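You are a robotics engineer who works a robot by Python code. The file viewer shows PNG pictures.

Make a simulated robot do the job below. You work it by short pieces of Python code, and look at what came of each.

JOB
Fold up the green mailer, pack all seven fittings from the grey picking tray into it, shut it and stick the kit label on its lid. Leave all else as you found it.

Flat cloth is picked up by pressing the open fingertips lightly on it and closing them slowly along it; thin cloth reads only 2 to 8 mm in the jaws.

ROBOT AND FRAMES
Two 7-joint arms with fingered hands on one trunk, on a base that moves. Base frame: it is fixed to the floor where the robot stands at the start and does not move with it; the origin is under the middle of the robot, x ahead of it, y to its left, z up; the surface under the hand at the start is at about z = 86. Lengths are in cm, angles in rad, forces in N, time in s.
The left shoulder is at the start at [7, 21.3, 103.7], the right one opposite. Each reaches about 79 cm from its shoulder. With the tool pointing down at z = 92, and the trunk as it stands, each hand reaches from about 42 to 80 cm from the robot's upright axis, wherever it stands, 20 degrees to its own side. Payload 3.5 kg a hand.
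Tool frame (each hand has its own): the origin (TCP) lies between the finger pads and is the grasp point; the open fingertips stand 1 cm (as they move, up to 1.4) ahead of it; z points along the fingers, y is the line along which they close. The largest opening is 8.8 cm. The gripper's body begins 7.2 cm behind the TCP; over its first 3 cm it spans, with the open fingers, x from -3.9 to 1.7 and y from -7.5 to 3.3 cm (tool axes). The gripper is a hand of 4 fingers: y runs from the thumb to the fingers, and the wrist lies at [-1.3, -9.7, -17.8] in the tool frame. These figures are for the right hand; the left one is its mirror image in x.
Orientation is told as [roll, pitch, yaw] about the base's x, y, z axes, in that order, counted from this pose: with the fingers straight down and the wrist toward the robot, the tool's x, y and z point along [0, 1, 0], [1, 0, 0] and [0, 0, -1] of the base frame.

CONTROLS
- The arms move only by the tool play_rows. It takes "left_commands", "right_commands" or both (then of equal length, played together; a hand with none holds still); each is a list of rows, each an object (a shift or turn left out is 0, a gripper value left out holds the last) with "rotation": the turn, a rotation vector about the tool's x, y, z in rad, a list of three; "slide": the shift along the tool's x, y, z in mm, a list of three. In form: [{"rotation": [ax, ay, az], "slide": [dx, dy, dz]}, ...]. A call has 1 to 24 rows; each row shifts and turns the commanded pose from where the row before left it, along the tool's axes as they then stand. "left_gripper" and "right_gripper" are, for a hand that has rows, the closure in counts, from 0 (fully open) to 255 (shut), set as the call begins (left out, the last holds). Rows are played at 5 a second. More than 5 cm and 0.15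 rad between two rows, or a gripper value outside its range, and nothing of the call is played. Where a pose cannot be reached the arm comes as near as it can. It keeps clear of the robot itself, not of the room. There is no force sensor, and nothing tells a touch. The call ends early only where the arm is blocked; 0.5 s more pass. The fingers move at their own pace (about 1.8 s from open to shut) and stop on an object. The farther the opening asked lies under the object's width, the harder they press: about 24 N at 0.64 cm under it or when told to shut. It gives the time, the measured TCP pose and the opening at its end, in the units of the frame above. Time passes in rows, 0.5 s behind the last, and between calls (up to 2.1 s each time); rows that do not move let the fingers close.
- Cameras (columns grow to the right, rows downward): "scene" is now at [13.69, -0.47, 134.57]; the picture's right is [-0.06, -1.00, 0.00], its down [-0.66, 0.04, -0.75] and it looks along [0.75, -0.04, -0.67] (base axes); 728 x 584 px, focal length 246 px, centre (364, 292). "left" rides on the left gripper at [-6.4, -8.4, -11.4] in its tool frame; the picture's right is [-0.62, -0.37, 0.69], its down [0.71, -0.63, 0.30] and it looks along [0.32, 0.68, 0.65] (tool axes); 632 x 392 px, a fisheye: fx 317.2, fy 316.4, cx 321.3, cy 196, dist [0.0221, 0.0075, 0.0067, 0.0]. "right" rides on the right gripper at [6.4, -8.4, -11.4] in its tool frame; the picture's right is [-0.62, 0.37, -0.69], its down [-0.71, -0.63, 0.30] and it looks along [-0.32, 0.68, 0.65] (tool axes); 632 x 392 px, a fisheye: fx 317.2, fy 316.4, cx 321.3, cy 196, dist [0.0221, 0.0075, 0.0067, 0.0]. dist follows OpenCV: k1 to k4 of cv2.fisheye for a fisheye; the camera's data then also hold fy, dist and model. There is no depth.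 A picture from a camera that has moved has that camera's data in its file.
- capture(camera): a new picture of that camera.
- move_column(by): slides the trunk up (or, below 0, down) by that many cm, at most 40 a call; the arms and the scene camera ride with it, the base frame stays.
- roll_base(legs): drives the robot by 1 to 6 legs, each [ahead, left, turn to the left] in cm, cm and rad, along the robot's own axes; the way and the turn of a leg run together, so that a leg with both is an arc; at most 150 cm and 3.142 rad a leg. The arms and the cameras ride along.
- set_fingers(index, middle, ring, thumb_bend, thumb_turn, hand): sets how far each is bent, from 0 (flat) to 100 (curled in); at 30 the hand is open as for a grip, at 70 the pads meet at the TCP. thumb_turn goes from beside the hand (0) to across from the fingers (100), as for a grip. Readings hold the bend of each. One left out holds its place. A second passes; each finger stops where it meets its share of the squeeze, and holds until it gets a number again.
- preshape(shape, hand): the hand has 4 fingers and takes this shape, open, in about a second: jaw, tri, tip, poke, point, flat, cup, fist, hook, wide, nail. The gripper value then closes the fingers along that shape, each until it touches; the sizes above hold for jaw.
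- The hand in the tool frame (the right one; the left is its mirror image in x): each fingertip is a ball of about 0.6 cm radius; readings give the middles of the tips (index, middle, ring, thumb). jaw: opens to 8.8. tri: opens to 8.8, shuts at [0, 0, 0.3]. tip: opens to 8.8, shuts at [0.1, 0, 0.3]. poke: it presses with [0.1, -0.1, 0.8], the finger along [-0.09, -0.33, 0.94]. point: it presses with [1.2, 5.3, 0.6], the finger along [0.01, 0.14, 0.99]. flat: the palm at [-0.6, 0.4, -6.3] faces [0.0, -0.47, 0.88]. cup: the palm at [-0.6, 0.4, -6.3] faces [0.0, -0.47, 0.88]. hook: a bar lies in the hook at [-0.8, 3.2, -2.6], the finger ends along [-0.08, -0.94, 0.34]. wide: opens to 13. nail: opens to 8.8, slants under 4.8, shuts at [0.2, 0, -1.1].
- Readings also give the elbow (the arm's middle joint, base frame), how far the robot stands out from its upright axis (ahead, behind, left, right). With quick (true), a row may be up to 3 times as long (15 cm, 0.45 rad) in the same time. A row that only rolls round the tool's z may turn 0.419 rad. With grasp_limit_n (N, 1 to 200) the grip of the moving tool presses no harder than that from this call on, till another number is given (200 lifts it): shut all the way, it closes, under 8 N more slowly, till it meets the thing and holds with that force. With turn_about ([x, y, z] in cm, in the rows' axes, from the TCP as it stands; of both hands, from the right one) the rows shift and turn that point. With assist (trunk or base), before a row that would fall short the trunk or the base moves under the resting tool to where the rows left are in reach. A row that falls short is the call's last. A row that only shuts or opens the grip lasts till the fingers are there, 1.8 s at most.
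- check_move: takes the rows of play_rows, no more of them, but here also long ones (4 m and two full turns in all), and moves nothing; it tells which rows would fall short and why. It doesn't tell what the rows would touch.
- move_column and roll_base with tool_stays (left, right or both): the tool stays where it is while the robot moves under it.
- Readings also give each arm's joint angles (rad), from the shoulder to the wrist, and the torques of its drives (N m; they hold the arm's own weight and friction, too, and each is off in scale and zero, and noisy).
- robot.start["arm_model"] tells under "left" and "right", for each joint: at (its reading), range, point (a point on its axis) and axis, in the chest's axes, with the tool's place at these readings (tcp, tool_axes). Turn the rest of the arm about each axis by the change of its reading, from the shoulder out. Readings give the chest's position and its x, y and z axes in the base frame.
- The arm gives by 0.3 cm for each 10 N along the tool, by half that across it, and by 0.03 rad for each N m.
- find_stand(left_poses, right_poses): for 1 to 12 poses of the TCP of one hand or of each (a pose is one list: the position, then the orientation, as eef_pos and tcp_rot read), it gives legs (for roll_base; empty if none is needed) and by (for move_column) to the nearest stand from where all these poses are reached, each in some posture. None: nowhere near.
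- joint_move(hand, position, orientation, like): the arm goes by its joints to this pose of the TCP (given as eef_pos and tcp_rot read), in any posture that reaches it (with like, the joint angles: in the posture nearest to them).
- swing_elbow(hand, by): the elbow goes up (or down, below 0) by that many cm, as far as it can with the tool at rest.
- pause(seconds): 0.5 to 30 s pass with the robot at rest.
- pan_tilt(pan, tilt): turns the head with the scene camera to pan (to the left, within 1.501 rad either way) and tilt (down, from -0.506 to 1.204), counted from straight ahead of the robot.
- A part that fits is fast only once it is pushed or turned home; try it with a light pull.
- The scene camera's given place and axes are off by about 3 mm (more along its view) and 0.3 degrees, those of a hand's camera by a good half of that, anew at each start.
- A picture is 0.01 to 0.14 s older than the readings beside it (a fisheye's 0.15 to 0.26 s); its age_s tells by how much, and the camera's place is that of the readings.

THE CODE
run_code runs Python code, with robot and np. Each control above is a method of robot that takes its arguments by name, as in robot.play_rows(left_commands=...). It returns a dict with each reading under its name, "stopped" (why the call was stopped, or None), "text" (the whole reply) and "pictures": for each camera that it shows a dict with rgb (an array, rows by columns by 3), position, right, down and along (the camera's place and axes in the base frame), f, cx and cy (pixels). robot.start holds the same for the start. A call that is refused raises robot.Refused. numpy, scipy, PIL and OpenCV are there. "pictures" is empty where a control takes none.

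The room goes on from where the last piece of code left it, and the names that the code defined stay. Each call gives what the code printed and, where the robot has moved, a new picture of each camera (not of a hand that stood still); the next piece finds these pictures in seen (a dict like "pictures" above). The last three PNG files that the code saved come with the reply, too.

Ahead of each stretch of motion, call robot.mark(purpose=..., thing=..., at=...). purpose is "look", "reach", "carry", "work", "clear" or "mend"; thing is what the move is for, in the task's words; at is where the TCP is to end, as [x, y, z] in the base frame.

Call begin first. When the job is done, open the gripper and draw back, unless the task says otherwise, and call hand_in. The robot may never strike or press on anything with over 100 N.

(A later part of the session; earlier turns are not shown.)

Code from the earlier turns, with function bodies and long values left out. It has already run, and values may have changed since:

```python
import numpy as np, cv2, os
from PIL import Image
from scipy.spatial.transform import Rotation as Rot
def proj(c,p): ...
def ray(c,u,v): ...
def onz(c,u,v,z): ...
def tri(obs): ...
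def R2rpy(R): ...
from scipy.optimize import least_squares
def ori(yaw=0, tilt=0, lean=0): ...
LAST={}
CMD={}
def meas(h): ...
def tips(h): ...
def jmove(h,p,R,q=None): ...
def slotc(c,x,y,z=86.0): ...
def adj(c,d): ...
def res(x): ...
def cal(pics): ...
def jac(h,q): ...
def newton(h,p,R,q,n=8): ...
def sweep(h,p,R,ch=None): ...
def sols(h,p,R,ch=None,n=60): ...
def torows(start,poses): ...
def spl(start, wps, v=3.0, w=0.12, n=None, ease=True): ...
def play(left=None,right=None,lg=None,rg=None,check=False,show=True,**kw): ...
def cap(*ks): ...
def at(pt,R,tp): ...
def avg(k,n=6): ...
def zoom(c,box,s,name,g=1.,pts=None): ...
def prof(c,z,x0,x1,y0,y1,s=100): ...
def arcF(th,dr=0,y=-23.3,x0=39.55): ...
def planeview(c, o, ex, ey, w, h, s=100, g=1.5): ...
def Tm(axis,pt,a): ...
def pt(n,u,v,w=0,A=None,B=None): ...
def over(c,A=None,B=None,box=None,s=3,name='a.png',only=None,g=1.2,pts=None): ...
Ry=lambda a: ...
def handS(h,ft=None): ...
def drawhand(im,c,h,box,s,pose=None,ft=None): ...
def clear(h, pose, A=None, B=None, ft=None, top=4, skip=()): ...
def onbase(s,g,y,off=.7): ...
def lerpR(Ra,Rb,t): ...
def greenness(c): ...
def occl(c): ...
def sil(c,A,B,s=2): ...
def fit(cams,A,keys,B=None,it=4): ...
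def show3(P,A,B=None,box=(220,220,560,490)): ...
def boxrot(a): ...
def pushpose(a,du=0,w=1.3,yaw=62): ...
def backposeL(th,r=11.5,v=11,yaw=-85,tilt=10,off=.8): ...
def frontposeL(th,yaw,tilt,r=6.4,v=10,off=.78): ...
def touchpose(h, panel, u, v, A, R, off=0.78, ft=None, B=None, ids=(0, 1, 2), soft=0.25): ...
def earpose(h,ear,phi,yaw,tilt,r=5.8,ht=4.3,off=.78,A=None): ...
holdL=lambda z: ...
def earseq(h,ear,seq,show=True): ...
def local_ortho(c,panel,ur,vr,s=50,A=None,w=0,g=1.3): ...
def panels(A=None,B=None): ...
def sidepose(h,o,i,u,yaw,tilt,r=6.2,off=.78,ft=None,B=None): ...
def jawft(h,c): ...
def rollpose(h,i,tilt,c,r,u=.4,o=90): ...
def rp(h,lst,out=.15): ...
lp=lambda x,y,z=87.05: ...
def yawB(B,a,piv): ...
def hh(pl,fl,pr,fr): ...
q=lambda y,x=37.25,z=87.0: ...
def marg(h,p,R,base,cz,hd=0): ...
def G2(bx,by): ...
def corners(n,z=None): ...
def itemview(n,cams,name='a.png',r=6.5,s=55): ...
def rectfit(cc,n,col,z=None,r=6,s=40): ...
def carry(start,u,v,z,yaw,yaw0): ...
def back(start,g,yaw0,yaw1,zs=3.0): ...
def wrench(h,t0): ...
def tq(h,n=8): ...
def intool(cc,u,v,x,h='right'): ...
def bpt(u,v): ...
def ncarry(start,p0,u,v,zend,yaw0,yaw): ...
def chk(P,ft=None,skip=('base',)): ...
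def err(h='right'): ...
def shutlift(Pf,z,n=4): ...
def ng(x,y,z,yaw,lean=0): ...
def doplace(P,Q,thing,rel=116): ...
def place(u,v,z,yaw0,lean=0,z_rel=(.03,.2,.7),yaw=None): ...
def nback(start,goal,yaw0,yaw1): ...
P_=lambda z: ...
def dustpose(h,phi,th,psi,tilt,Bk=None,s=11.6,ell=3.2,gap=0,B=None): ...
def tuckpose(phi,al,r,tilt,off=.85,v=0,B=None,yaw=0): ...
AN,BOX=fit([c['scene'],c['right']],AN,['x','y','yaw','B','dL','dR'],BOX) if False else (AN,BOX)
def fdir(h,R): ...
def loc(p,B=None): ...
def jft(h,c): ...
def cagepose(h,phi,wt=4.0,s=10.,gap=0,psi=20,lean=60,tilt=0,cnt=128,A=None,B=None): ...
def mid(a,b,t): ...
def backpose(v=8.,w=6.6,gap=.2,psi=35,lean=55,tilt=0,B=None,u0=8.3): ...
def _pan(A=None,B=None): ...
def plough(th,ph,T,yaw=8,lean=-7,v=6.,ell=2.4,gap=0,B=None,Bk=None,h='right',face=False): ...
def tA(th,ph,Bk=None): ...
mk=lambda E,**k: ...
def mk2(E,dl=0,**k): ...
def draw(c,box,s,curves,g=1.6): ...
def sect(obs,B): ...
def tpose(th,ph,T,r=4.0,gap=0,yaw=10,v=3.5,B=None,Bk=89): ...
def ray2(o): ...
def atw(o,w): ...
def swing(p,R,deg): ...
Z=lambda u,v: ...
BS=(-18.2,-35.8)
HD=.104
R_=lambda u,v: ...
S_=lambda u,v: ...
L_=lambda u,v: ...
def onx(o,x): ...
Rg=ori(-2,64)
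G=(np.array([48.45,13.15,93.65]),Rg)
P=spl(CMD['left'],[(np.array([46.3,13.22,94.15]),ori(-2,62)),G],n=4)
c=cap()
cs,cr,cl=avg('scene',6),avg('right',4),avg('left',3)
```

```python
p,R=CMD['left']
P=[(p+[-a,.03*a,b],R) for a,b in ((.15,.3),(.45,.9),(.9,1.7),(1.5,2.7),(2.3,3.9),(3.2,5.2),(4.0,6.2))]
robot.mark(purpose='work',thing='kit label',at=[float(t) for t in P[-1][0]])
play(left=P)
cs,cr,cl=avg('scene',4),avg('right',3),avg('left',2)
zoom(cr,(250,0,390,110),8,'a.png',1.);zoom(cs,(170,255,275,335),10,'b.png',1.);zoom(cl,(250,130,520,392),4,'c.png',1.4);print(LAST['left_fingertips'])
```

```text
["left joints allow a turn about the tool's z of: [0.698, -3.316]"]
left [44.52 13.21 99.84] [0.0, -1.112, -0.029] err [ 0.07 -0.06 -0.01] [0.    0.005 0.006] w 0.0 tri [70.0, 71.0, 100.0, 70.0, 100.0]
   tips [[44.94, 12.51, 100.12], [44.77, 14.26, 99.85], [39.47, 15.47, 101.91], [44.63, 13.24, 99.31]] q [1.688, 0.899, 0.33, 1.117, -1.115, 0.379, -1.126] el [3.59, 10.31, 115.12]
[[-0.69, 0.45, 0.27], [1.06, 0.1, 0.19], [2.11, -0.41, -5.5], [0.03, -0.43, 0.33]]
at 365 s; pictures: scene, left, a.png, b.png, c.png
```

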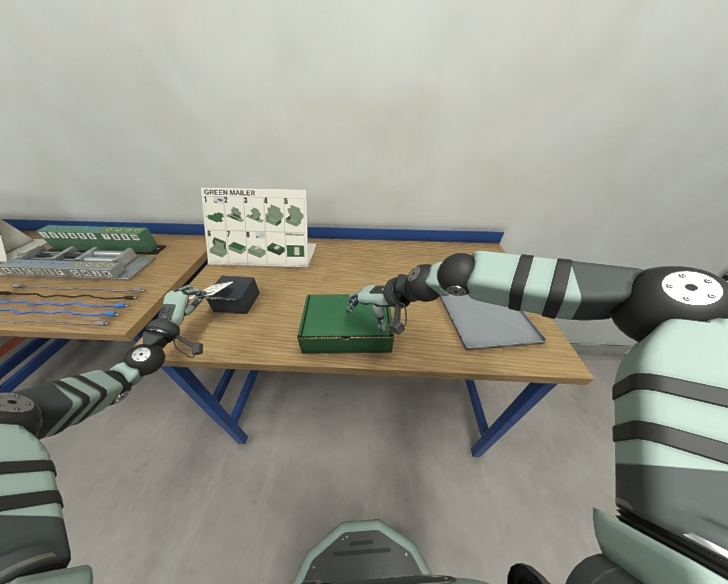

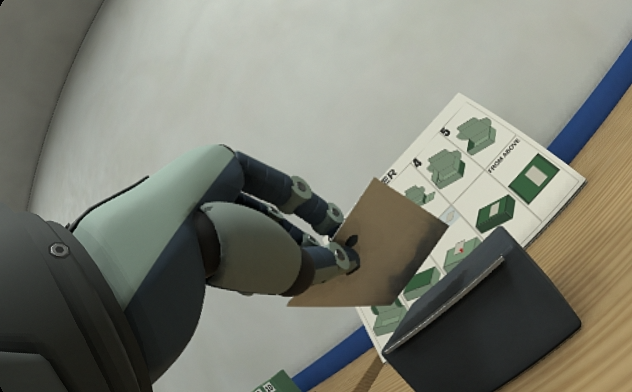

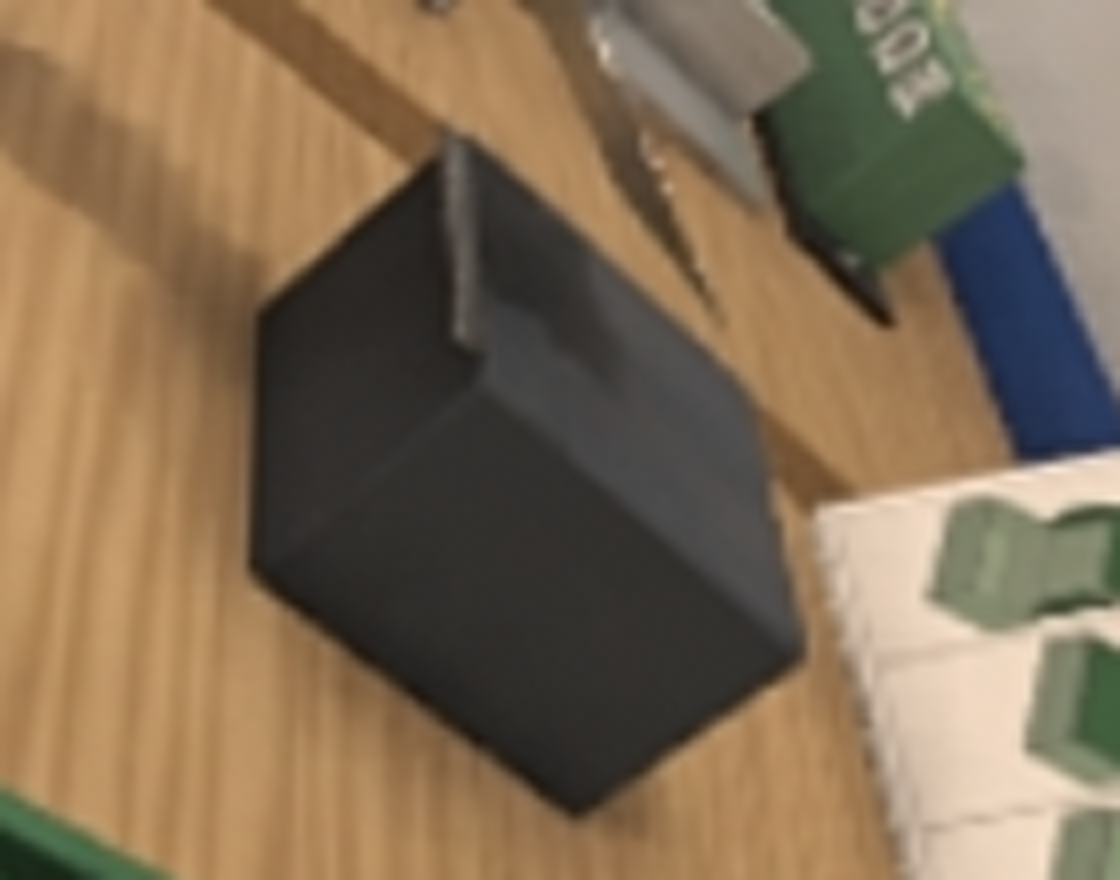

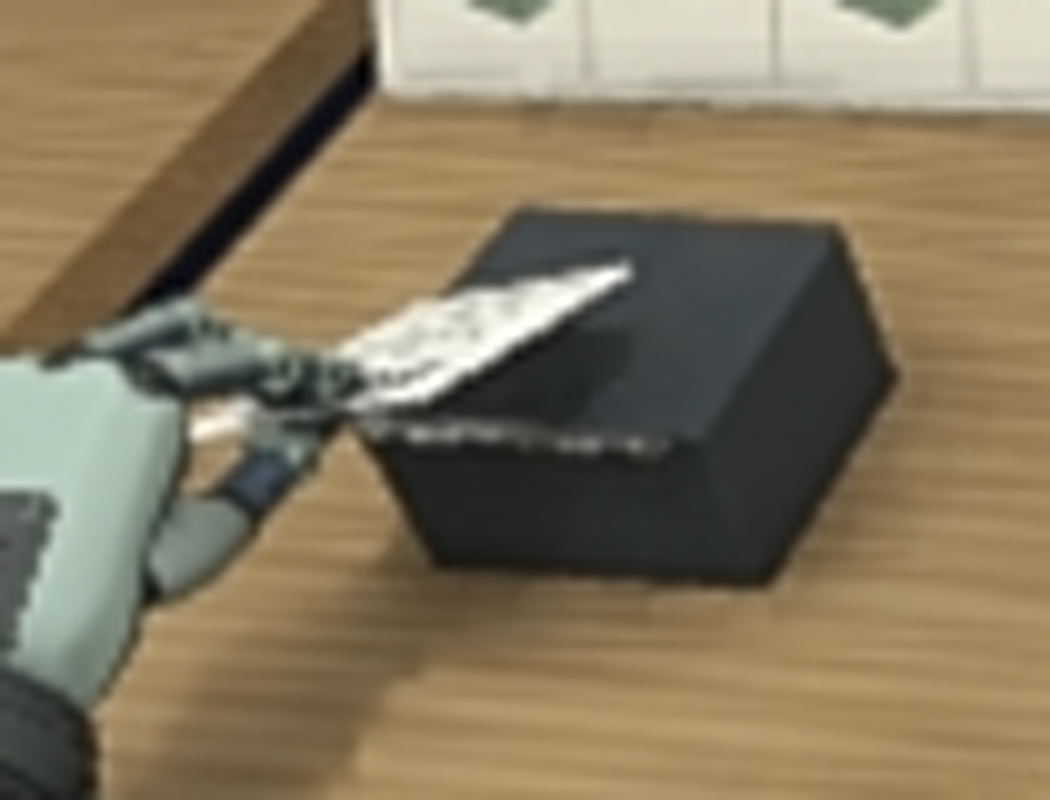

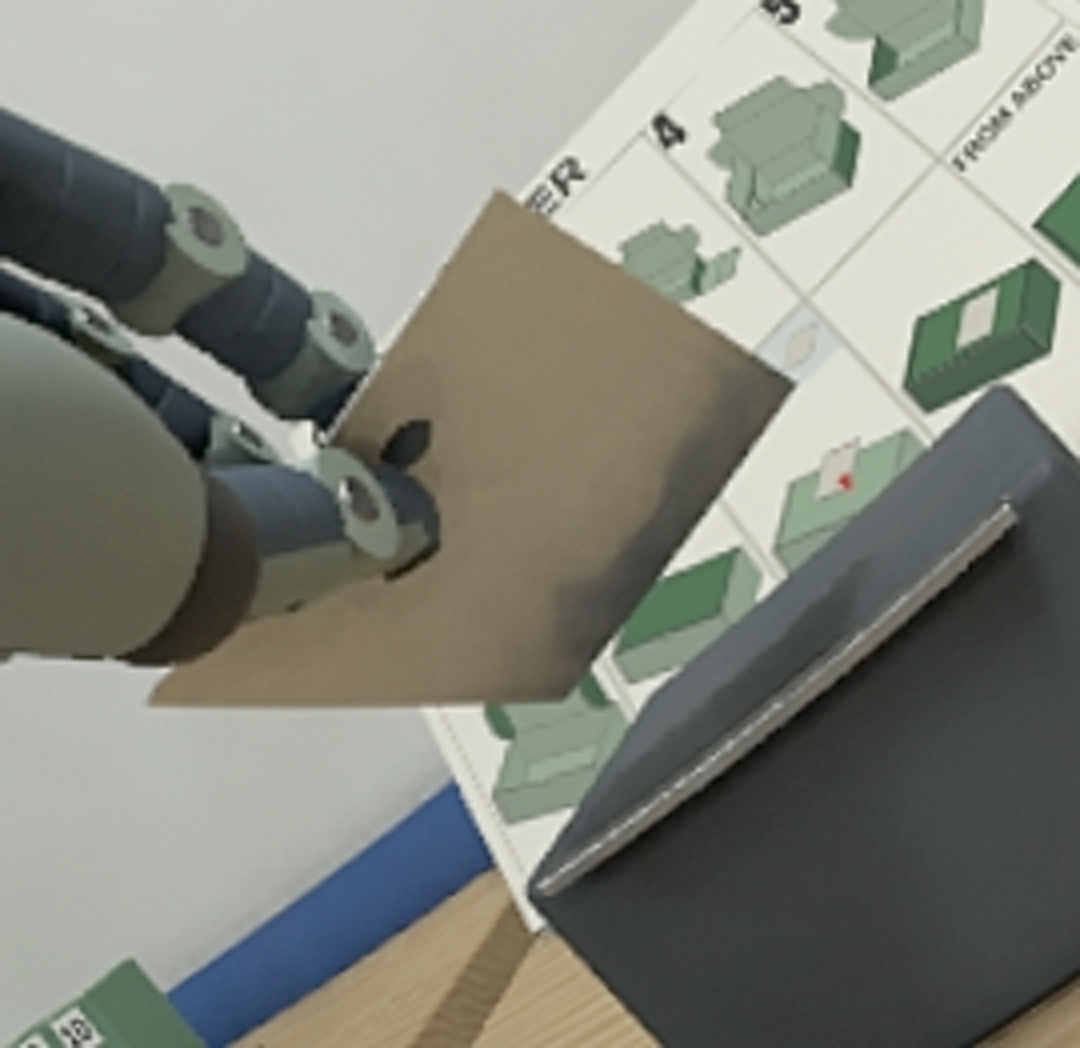

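```python
LW,LL=8.0,12.0
LP=np.array([[0,-LW/2,0],[LL,-LW/2,0],[LL,LW/2,0],[0,LW/2,0]])  # NR FR FL NL ; x along label, y left
def labfit(obs,x0):
    def f(x):
        X=x[:3]+LP@Rot.from_rotvec(x[3:]).as_matrix().T
        return np.concatenate([w*(proj(c_,X[i])-[u,v]).ravel() for c_,i,u,v,w in obs])
    r=least_squares(f,x0);print('res',r.fun.round(1));return r.x[:3],Rot.from_rotvec(r.x[3:]).as_matrix()
obs=[(cl,i,250+u/4-.5,130+v/4-.5,1) for i,(u,v) in enumerate(((499,189),(796,382),(566,702),(147,707)))]+[(cs,1,170+632/10-.5,255+265/10-.5,1),(cs,0,170+432/10-.5,255+400/10-.5,.5),(cr,1,250+724/8-.5,325/8-.5,.5)]
lp,lR=labfit(obs,np.r_[43.6,13,100,-.3,.3,0])
print(lp.round(2),Rot.from_matrix(lR).as_euler('xyz',degrees=True).round(1),(lp+LP@lR.T).round(1).tolist())
p,R=meas('left');LT=(R.T@(lp-p),R.T@lR);print(LT[0].round(2),Rot.from_matrix(LT[1]).as_euler('xyz',degrees=True).round(1),'tips in label',((tips('left')-lp)@lR).round(2).tolist())
A_,B_=fit([cs,cr],AN,['x','y','yaw'],BOX);Image.fromarray(np.hstack([over(cr,A_,B_,box=(170,70,400,392),s=3,name=None,only=('lid','F','oL','oR')),cv2.resize(over(cs,A_,B_,box=(285,270,405,365),s=7,name=None,only=('lid','F','oL','oR')),(1220,966))])).save('a.png')
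```

```text
res [ 0.2 -0.4  0.9  0.3 -0.6  0.2 -0.9  0.9  2.4 -2.1 -0.1 -0.9  2.6  1.7]
[ 44.08  13.18 100.22] [-11.8  20.2   0.7] [[44.4, 9.3, 101.0], [55.7, 9.4, 96.8], [55.0, 17.2, 95.3], [43.8, 17.1, 99.5]]
[-0.05  0.15 -0.56] [-173.   -83.6   70.3] tips in label [[0.84, -0.7, 0.06], [0.79, 1.08, 0.11], [-4.88, 2.3, 0.48], [0.83, 0.19, -0.64]]
{'x': 45.07, 'y': -27.88, 'yaw': 0.058}
at 365 s; pictures: a.png
```

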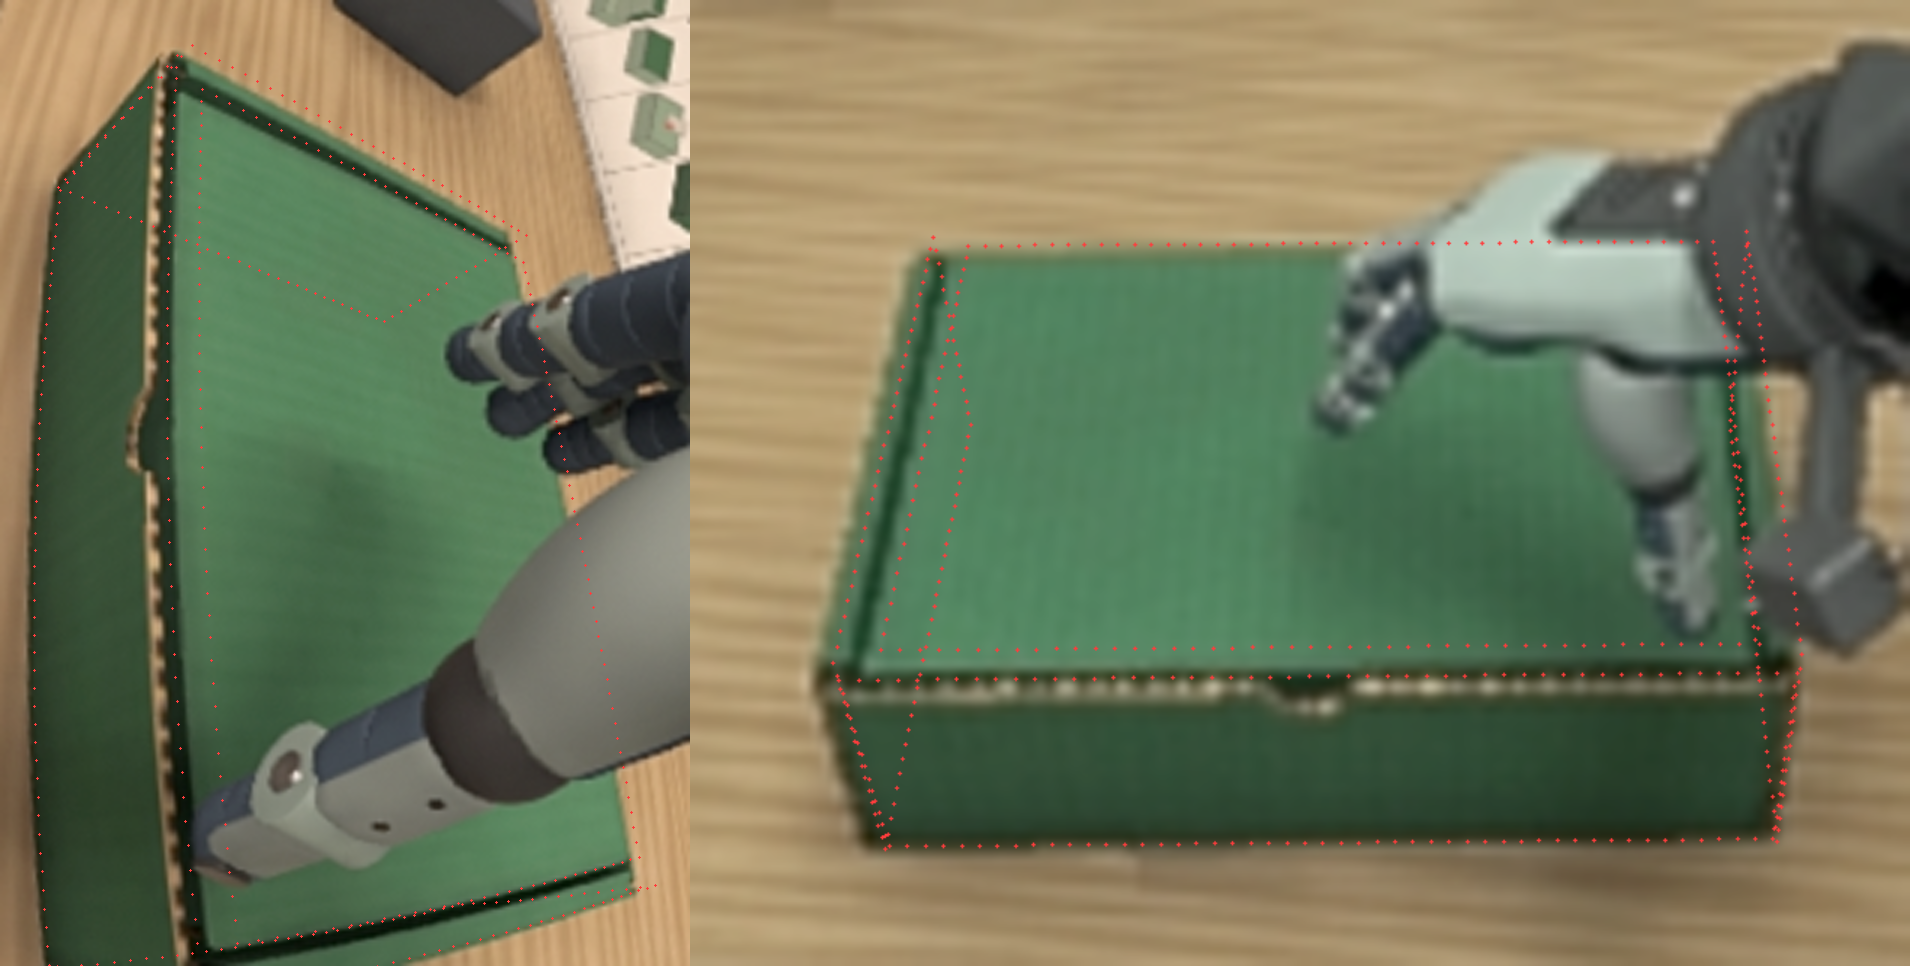

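```python
R_=lambda u,v:(cr,170+u/3-.5,70+v/3-.5);S_=lambda u,v:(cs,285+(u-690)/10.167-.5,270+v/10.167-.5)
for k,o in {'FL':[R_(178,92),S_(862,670)],'BL':[R_(508,252),S_(948,258)],'FR':[R_(210,947),S_(1755,660)]}.items():
    p_,e=tri(o);print(k,p_.round(2),np.round(e,1).tolist())
for z in (93.6,93.9,94.2): print(z,[onz(*R_(*a),z).round(2)[:2].tolist() for a in ((178,92),(508,252),(630,862),(210,947))],[onz(*S_(*a),z).round(2)[:2].tolist() for a in ((862,670),(948,258),(1755,660))])
zoom(cl,(490,140,580,220),12,'a.png',1.)
```

```text
FL [ 36.78 -16.08  93.14] [[1.6, -0.2], [0.1, 0.6]]
BL [ 52.69 -15.04  93.59] [[0.5, 0.2], [-0.1, 0.2]]
FR [ 36.98 -39.81  94.97] [[0.1, -1.4], [0.3, 0.1]]
93.6 [[36.34, -16.79], [52.55, -15.09], [54.35, -39.13], [37.88, -40.0]] [[36.61, -16.18], [52.77, -15.05], [38.09, -39.85]]
93.9 [[36.17, -17.16], [52.1, -15.49], [53.88, -39.12], [37.68, -39.97]] [[36.38, -16.29], [52.45, -15.16], [37.85, -39.83]]
94.2 [[35.99, -17.53], [51.66, -15.89], [53.4, -39.11], [37.48, -39.95]] [[36.15, -16.4], [52.13, -15.27], [37.61, -39.8]]
at 365 s; pictures: a.png
```

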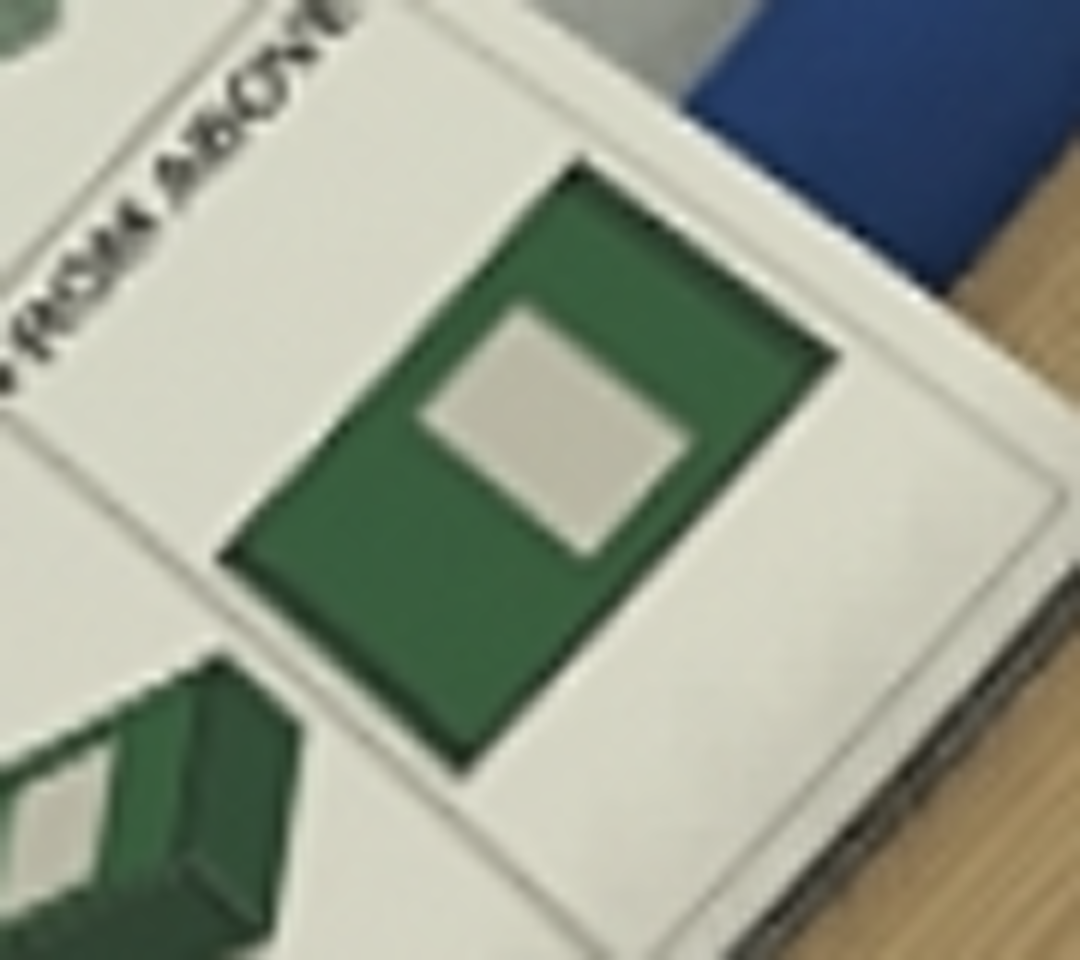

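```python
Hm=cv2.getPerspectiveTransform(np.float32([(217,556),(580,156),(841,353),(463,778)]),np.float32([(8.4,12.8),(8.4,-12.8),(-8.4,-12.8),(-8.4,12.8)]))
lb=cv2.perspectiveTransform(np.float32([[(414,413),(523,303),(697,439),(586,561)]]),Hm)[0];print(lb.round(1).tolist(),lb.mean(0))
BOX.update(x=44.95,y=-27.57,yaw=.052);AN.update(B=88,lid=93.3)
ex=np.array([np.cos(BOX['yaw']),np.sin(BOX['yaw']),0]);ey=np.array([-ex[1],ex[0],0]);yb=np.degrees(BOX['yaw'])
LCEN=np.array([45.2,-27.55,0])+ey*lb.mean(0)[1]+ex*.1;FAR=LCEN+ex*6+[0,0,93.95]
def labpose(pitch,up=0,nat=14):
    Rn=Rot.from_euler('xyz',[0,nat,yb],degrees=True).as_matrix();Rh=Rn@LT[1].T
    Rp=Rot.from_euler('xyz',[0,pitch,yb],degrees=True).as_matrix()
    pin=FAR+[0,0,up]-Rp@[LL-.8,0,0];return at(pin,Rh,LT[0]+LT[1]@[.8,0,0])
ftl=np.array(LAST['left_fingertips'])-[[0,0,0],[0,0,0],[0,0,0],[0,.3,0]]
for pitch in (14,11,9):
    G=labpose(pitch);print(pitch,G[0].round(1),R2rpy(G[1]).round(2),clear('left',G,AN,ft=ftl,top=4),marg('left',*G,BS,115.5,HD))
GL=labpose(14,up=1.6);s=CMD['left']
PL=spl(s,[(np.array([43,3,101.8]),mid(s[1],GL[1],.3)),(np.array([41.2,-16,101.3]),mid(s[1],GL[1],.8)),(GL[0]+[.1,3,1.],GL[1]),GL],v=3.3)
for q_ in PL:
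    X=q_[0]+(LT[0]+LP@LT[1].T)@q_[1].T;print(q_[0].round(1),'low corner',X[:,2].min().round(1),clear('left',q_,AN,ft=ftl,top=1))
GR=(np.array([45,-43.5,102.]),ori(52,5));PR=spl(CMD['right'],[GR],n=7)
print([hh(a,ftl,b,jft('right',100)) for a,b in zip(PL[6::3],[PR[-1]]*9)],hh(labpose(11),ftl,GR,jft('right',240)))
play(left=PL+[labpose(11)],right=PR,check=True)
```

```text
[[5.699999809265137, 1.7000000476837158], [5.400000095367432, -5.599999904632568], [-5.900000095367432, -5.599999904632568], [-5.800000190734863, 1.899999976158142]] [-0.16408193 -1.9088398 ]
14 [ 40.2 -29.6  96.5] [ 0.52 -1.16 -0.53] thumb/F+:0.6 thumb/lid-:0.7 thumb/tuck-:0.9 thumb_tip/lid-:1.2 0.27
11 [ 40.1 -29.7  96. ] [ 0.52 -1.16 -0.53] thumb/F+:0.0 thumb/lid-:0.1 thumb/tuck+:0.4 thumb_tip/lid-:0.6 0.26
9 [ 40.  -29.7  95.6] [ 0.52 -1.16 -0.53] thumb/F+:-0.3 thumb/lid-:-0.3 thumb/tuck+:-0.0 thumb_tip/lid-:0.2 0.25
[ 44.1  11.1 100.4] low corner 96.1 flange/table:11.2
[ 43.8   8.9 101. ] low corner 96.7 flange/table:11.7
[ 43.5   6.6 101.5] low corner 97.4 flange/table:12.1
[ 43.1   4.  101.8] low corner 97.8 flange/table:12.3
[ 42.8   1.2 101.8] low corner 98.0 cam/oL-:11.9
[ 42.5  -1.8 101.8] low corner 98.1 cam/oL-:9.9
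[ 42.2  -5.  101.7] low corner 98.2 cam/F-:8.4
[ 41.9  -8.3 101.6] low corner 98.3 cam/F-:7.5
[ 41.6 -11.5 101.5] low corner 98.3 thumb/oL-:6.0
[ 41.3 -14.7 101.4] low corner 98.3 thumb/iL+:4.9
[ 41.1 -17.7 101.2] low corner 98.2 thumb/iL-:4.9
[ 40.8 -20.5 100.7] low corner 97.9 thumb/F-:4.8
[ 40.6 -23.  100.1] low corner 97.4 thumb/F-:4.2
[ 40.4 -25.4  99.5] low corner 96.8 thumb/F+:3.6
[ 40.3 -27.6  98.9] low corner 96.3 thumb/F+:2.9
[ 40.2 -29.6  98.1] low corner 95.6 thumb/F+:2.2
[(33.4, 'cam', 'index'), (24.0, 'index', 'index'), (16.4, 'index', 'index'), (11.0, 'index', 'index_tip')] (12.3, 'index', 'index')
every row is in reach
left fingertips at the last pose, as now bent (base frame): [[40.6, -30.4, 96.1], [40.4, -28.6, 96.2], [34.9, -27.7, 97.9], [40.3, -29.6, 95.4]]
right fingertips at the last pose, as now bent (base frame): [[47.6, -39.4, 102.2], [48.7, -40.2, 102.0], [49.8, -41.1, 102.4], [41.9, -47.5, 101.4]]
at 365 s; pictures: scene
```

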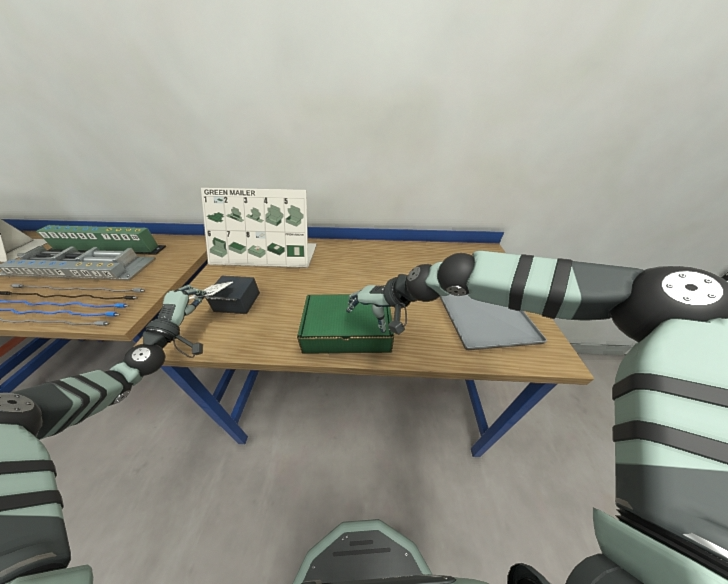

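```python
NAT=18
GL=labpose(NAT,up=1.3,nat=NAT);s=CMD['left']
PL=spl(s,[(np.array([43,3,102.]),mid(s[1],GL[1],.3)),(np.array([41.2,-16,101.8]),mid(s[1],GL[1],.8)),(GL[0]+[.1,3,1.],GL[1]),GL],v=3.3)
print(clear('left',labpose(13.5,nat=NAT),AN,ft=ftl,top=3))
robot.mark(purpose='carry',thing='kit label',at=[float(t) for t in GL[0]])
play(left=PL,right=PR,rg=235)
cs,cr,cl=avg('scene',4),avg('right',3),avg('left',2)
p,R=meas('left');X=p+(LT[0]+LP@LT[1].T)@R.T;XT=LCEN+[0,0,93.9]+np.array([[-6,-4],[6,-4],[6,4],[-6,4]])@np.array([ex,ey]);print(X.round(1).tolist())
zoom(cr,(100,20,400,300),4,'a.png',1.,pts=np.r_[X,XT]);zoom(cs,(285,270,405,375),9,'b.png',1.,pts=np.r_[X,XT]);zoom(cl,(250,130,520,392),4,'c.png',1.4,pts=X);print(LAST['left_fingertips'])
```

```text
thumb/F+:0.7 thumb/lid-:0.7 thumb/tuck+:1.0
["left joints allow a turn about the tool's z of: [2.967, -0.873]", "right joints allow a turn about the tool's z of: [2.094, -1.222]"]
left [ 40.65 -29.66  98.69] [0.44, -1.094, -0.448] err [ 0.2  -0.02  0.09] [0.001 0.002 0.002] w 0.0 tri [71.0, 71.0, 100.0, 70.0, 100.0]
   tips [[41.04, -30.38, 98.74], [40.92, -28.63, 98.91], [35.59, -27.71, 101.02], [40.72, -29.48, 98.11]] q [1.042, 0.351, 1.344, 1.721, -1.34, 0.705, -2.848] el [10.14, -3.77, 100.41]
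right [ 44.9  -43.62 102.06] [0.002, -0.089, 0.912] err [-0.1  -0.12  0.06] [0.003 0.001 0.005] w 0.58 jaw [67.0, 67.0, 67.0, 68.0, 100.0]
   tips [[44.97, -42.62, 101.8], [46.12, -43.48, 101.79], [47.33, -44.25, 102.17], [44.3, -44.34, 101.67]] q [2.086, 0.599, 0.958, 1.422, 0.531, -0.372, -1.292] el [15.47, -68.69, 126.87]
[[40.4, -33.8, 99.0], [51.8, -33.1, 95.3], [51.4, -25.1, 95.3], [40.0, -25.8, 99.0]]
[[-0.68, 0.35, 0.31], [1.06, 0.1, 0.19], [2.11, -0.41, -5.5], [0.07, -0.52, 0.31]]
at 370 s; pictures: scene, right, left, a.png, b.png, c.png
```

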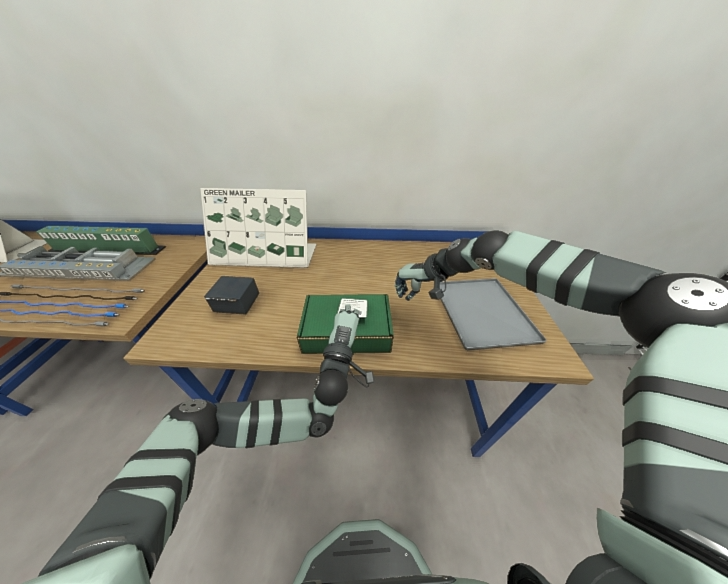

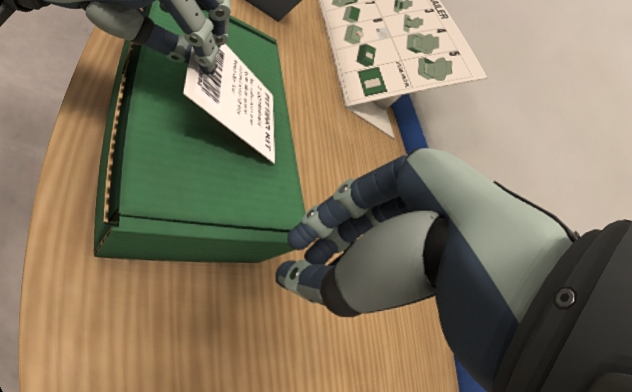

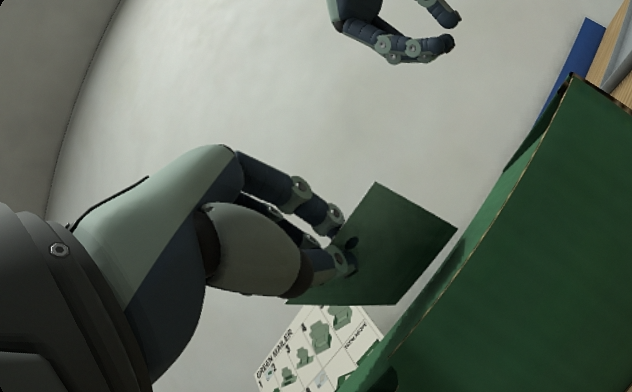

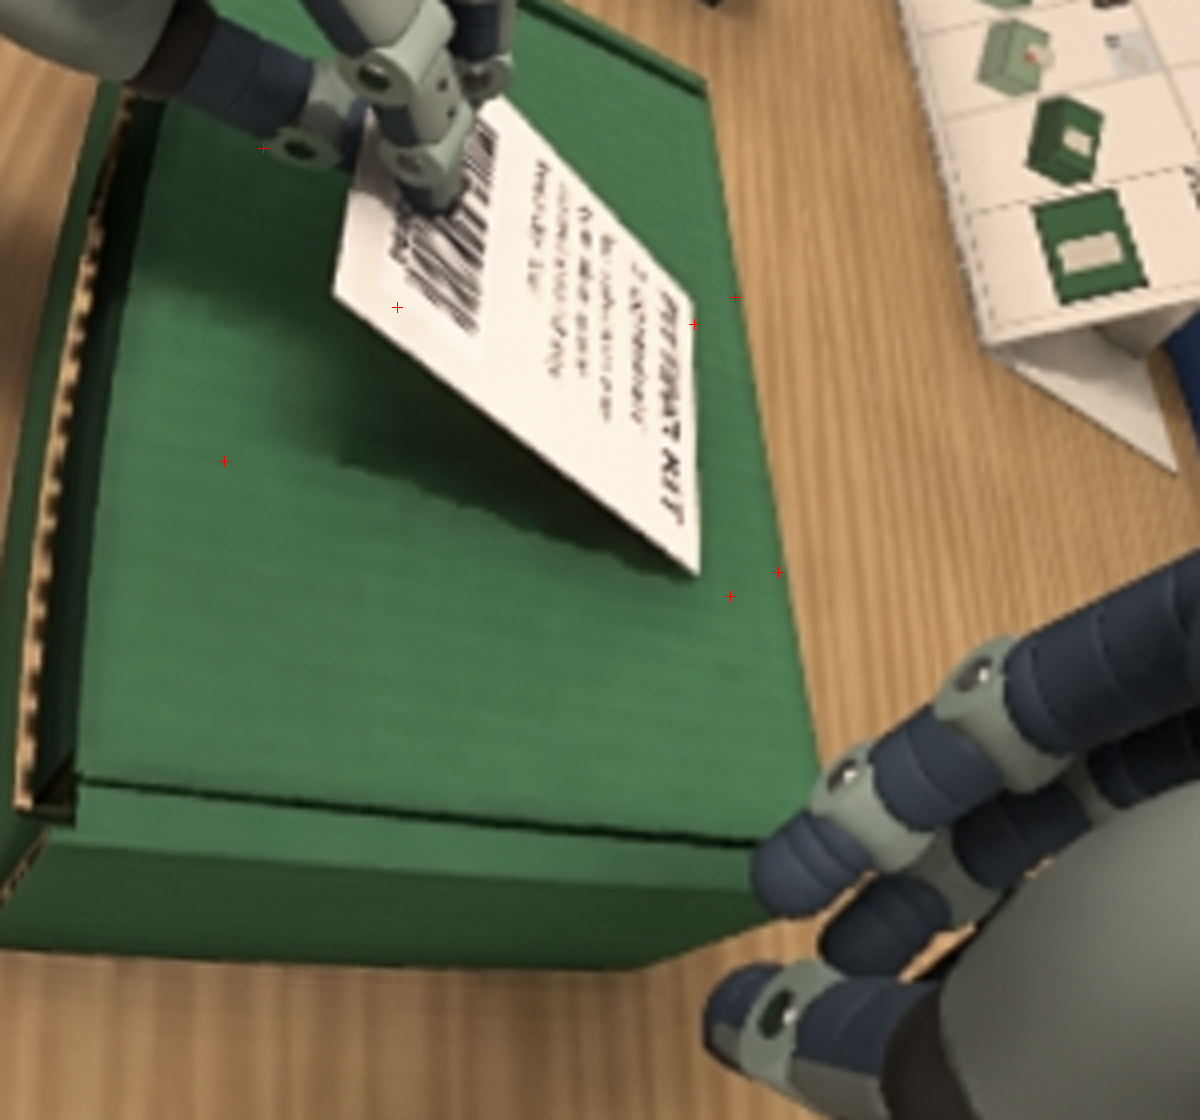

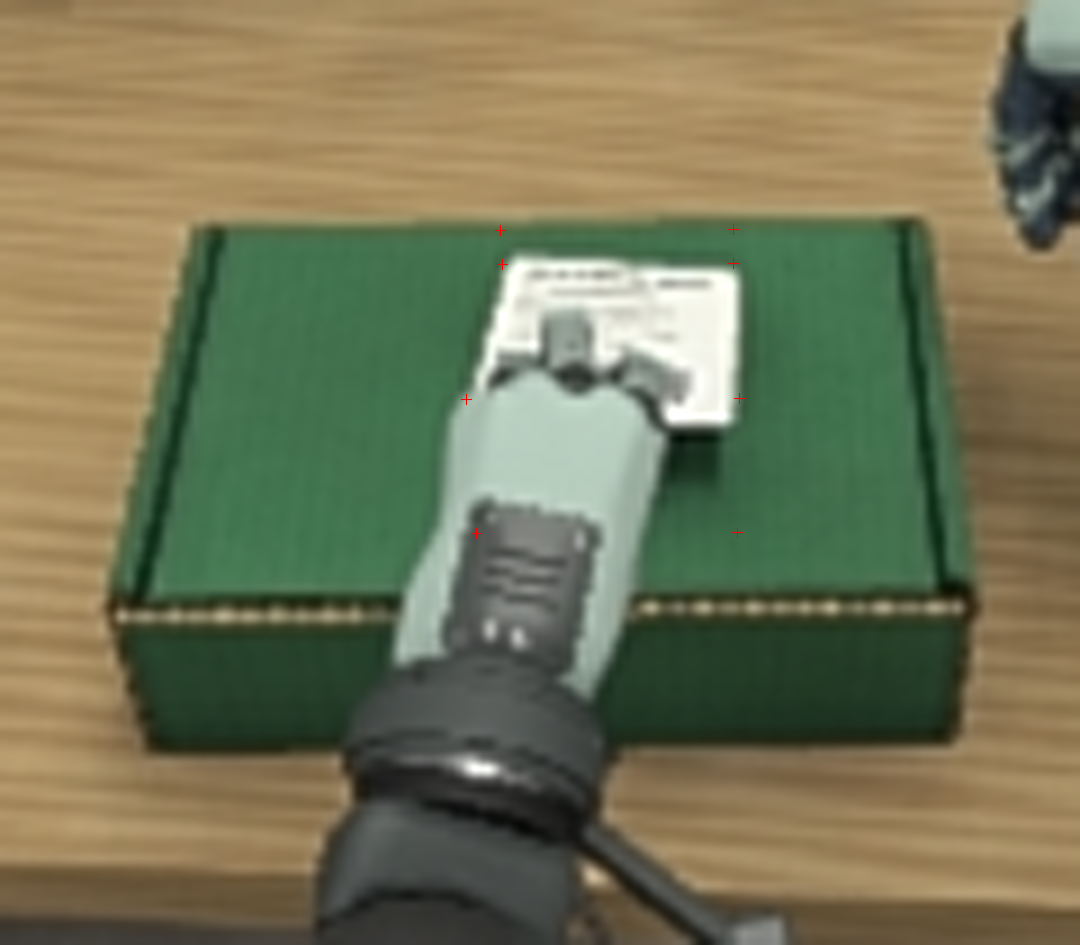

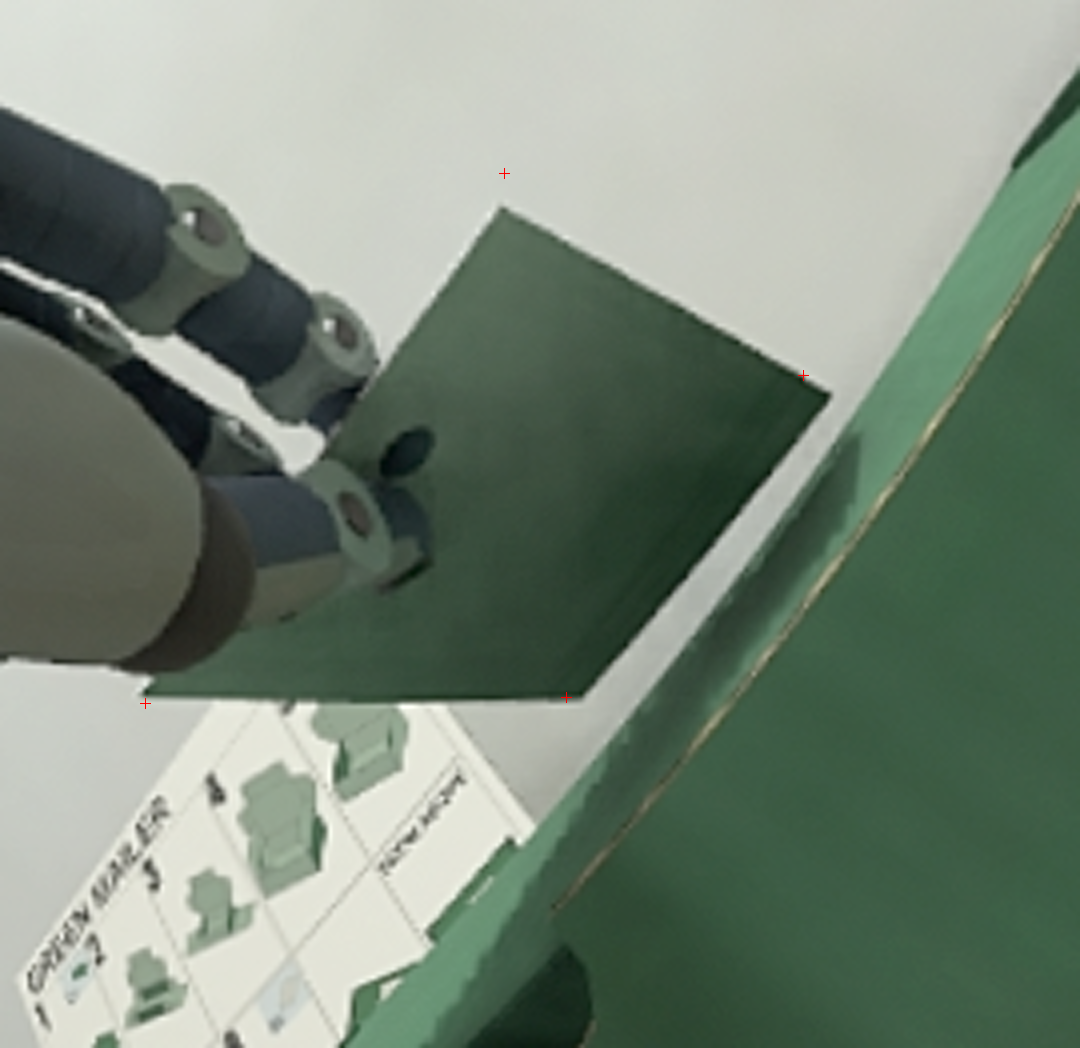

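```python
obs=[(cl,i,250+u/4-.5,130+v/4-.5,1) for i,(u,v) in enumerate(((502,207),(831,394),(585,697),(143,694)))]+[(cr,i,100+u/4-.5,20+v/4-.5,1) for i,(u,v) in enumerate(((333,293),(699,575),(692,301)))]+[(cs,i,285+u/9-.5,270+v/9-.5,1) for i,(u,v) in enumerate(((733,428),(741,269),(511,257)))]
for LW,LL in ((8,12),(7.6,11.4)):
    LP=np.array([[0,-LW/2,0],[LL,-LW/2,0],[LL,LW/2,0],[0,LW/2,0]])
    lp,lR=labfit(obs,np.r_[40,-30,99,0,.3,0]);print(lp.round(2),Rot.from_matrix(lR).as_euler('xyz',degrees=True).round(1),(lp+LP@lR.T).round(1).tolist(),((tips('left')-lp)@lR).round(2).tolist())
print(cl['position'],LCEN)
```

```text
res [ 1.2 -2.5  4.6  0.4 -0.4  2.8 -6.4  4.6  0.7  1.1  4.3  3.3  4.3  1.
  0.   0.2 -0.2  0.2 -0.5 -0.7]
[ 39.58 -29.61  98.89] [ 4.2 20.8  1.2] [[39.6, -33.6, 98.6], [50.8, -33.4, 94.3], [50.8, -25.4, 94.9], [39.6, -25.6, 99.2]] [[1.41, -0.78, 0.43], [1.26, 0.98, 0.43], [-4.45, 2.02, 0.44], [1.34, 0.08, -0.33]]
res [ 0.6 -0.8  1.7 -0.4 -0.7  0.5 -2.   1.7  0.8  0.4  1.   0.2  1.   0.7
 -0.2  0.2 -0.4  0.9  0.4  0.3]
[ 39.58 -29.73  98.82] [ 3.7 20.7  1.1] [[39.6, -33.5, 98.6], [50.2, -33.3, 94.6], [50.3, -25.7, 95.0], [39.6, -25.9, 99.1]] [[1.39, -0.65, 0.48], [1.25, 1.11, 0.49], [-4.47, 2.14, 0.52], [1.33, 0.22, -0.27]]
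[ 26.5919832  -34.50105255  94.64130976] [ 45.39907977 -29.451062     0.        ]
at 370 s; pictures: none, as the robot has not moved
```

```python
p,R=CMD['left'];Rz=Rot.from_euler('z',1.8,degrees=True).as_matrix();Rx=Rot.from_euler('x',-2.5,degrees=True).as_matrix();R2=Rz@Rx@R
PL=[(p+[.5,0,0],mid(R,R2,.6)),(p+[.82,0,-.25],R2),(p+[.82,0,-.7],R2),(p+[.68,0,-1.3],R2),(p+[.52,0,-1.8],R2)]
ftl=np.array(LAST['left_fingertips'])-[[0,0,0],[0,0,0],[0,0,0],[0,.3,0]];ftr=np.array(LAST['right_fingertips'])-[[0,0,0],[0,0,0],[0,0,0],[0,.3,0]]
e=meas('left')[0]-p;print(clear('left',(PL[-1][0]+e,R2),AN,ft=ftl,top=3))
Rr=ori(62,2);GRp=at([49.3,-30.6,95.05],Rr,ftr[3]);print(GRp[0].round(1),(GRp[0]+ftr@Rr.T).round(2).tolist(),marg('right',*GRp,BS,115.5,HD))
PR=spl(CMD['right'],[(GRp[0]+[-.8,-4.5,4.8],mid(CMD['right'][1],Rr,.8)),(GRp[0]+[0,-.3,2.0],Rr)],n=6)+[(GRp[0]+[0,0,z_],Rr) for z_ in (1.0,.35,0)]
print([hh(a,ftl,b,ftr) for a,b in zip(PL+[PL[-1]]*4,PR)])
play(left=PL,right=PR,check=True)
```

```text
thumb/lid-:1.0 thumb/F-:1.2 thumb/tuck+:1.4
[ 49.9 -29.5  95.4] [[49.81, -28.52, 95.1], [51.09, -29.17, 95.09], [52.43, -29.71, 95.47], [49.3, -30.6, 95.05]] 0.36
[(10.0, 'index', 'index'), (8.6, 'index', 'index'), (7.6, 'index_tip', 'index_tip'), (7.1, 'index_tip', 'index_tip'), (6.8, 'index_tip', 'thumb'), (6.3, 'index_tip', 'thumb'), (5.7, 'index', 'cam'), (5.2, 'index', 'cam'), (4.9, 'index', 'cam')]
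every row is in reach
left fingertips at the last pose, as now bent (base frame): [[41.4, -30.4, 96.9], [41.3, -28.6, 97.0], [35.9, -27.8, 99.0], [41.1, -29.4, 96.2]]
right fingertips at the last pose, as now bent (base frame): [[49.9, -28.5, 95.1], [51.1, -29.2, 95.1], [52.4, -29.7, 95.4], [49.4, -30.4, 95.1]]
at 370 s; pictures: scene
```

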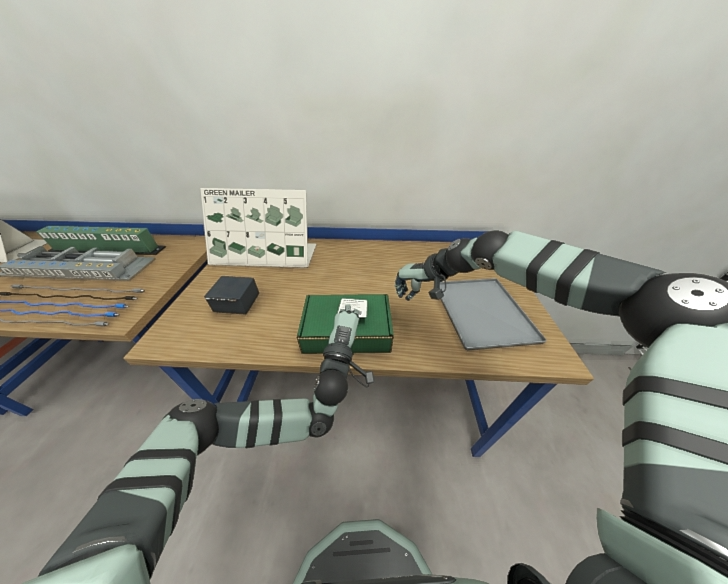

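```python
PL[-1]=(p+[.5,0,-1.8],R2);PL.append((p+[.45,0,-2.05],R2))
robot.mark(purpose='carry',thing='kit label',at=[float(t) for t in PL[-1][0]])
play(left=PL,right=PR)
cs,cr,cl=avg('scene',4),avg('right',3),avg('left',2)
zoom(cr,(60,40,420,392),3,'a.png',1.1);zoom(cs,(285,270,405,375),9,'b.png',1.);zoom(cl,(270,130,520,370),4.5,'c.png',1.5);print(LAST['left_fingertips'],LAST['right_fingertips'])
```

```text
["left joints allow a turn about the tool's z of: [2.967, -0.698]", "right joints allow a turn about the tool's z of: [1.222, -0.175]"]
left [ 40.93 -29.62  96.65] [0.349, -1.112, -0.336] err [0.03 0.02 0.1 ] [-0.001  0.002  0.001] w 0.0 tri [71.0, 71.0, 100.0, 70.0, 100.0]
   tips [[41.29, -30.38, 96.82], [41.17, -28.58, 96.82], [35.81, -27.72, 98.89], [41.0, -29.46, 96.07]] q [0.96, 0.307, 1.393, 1.637, -1.351, 0.651, -2.831] el [9.26, -5.67, 98.34]
right [ 49.95 -29.47  95.53] [0.0, -0.039, 1.087] err [0.03 0.03 0.13] [ 0.004 -0.002  0.005] w 0.58 jaw [67.0, 67.0, 67.0, 68.0, 100.0]
   tips [[49.84, -28.48, 95.23], [51.12, -29.13, 95.22], [52.46, -29.66, 95.6], [49.52, -30.27, 95.35]] q [1.768, -0.003, 0.864, 0.62, 0.391, -0.705, -1.302] el [20.04, -51.49, 119.21]
[[-0.72, 0.41, 0.22], [1.06, 0.1, 0.19], [2.11, -0.41, -5.5], [0.07, -0.52, 0.31]] [[0.56, 0.81, 0.33], [-0.88, 0.83, 0.34], [-2.31, 1.0, -0.03], [0.01, -0.92, 0.14]]
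at 372 s; pictures: scene, right, left, a.png, b.png, c.png
```

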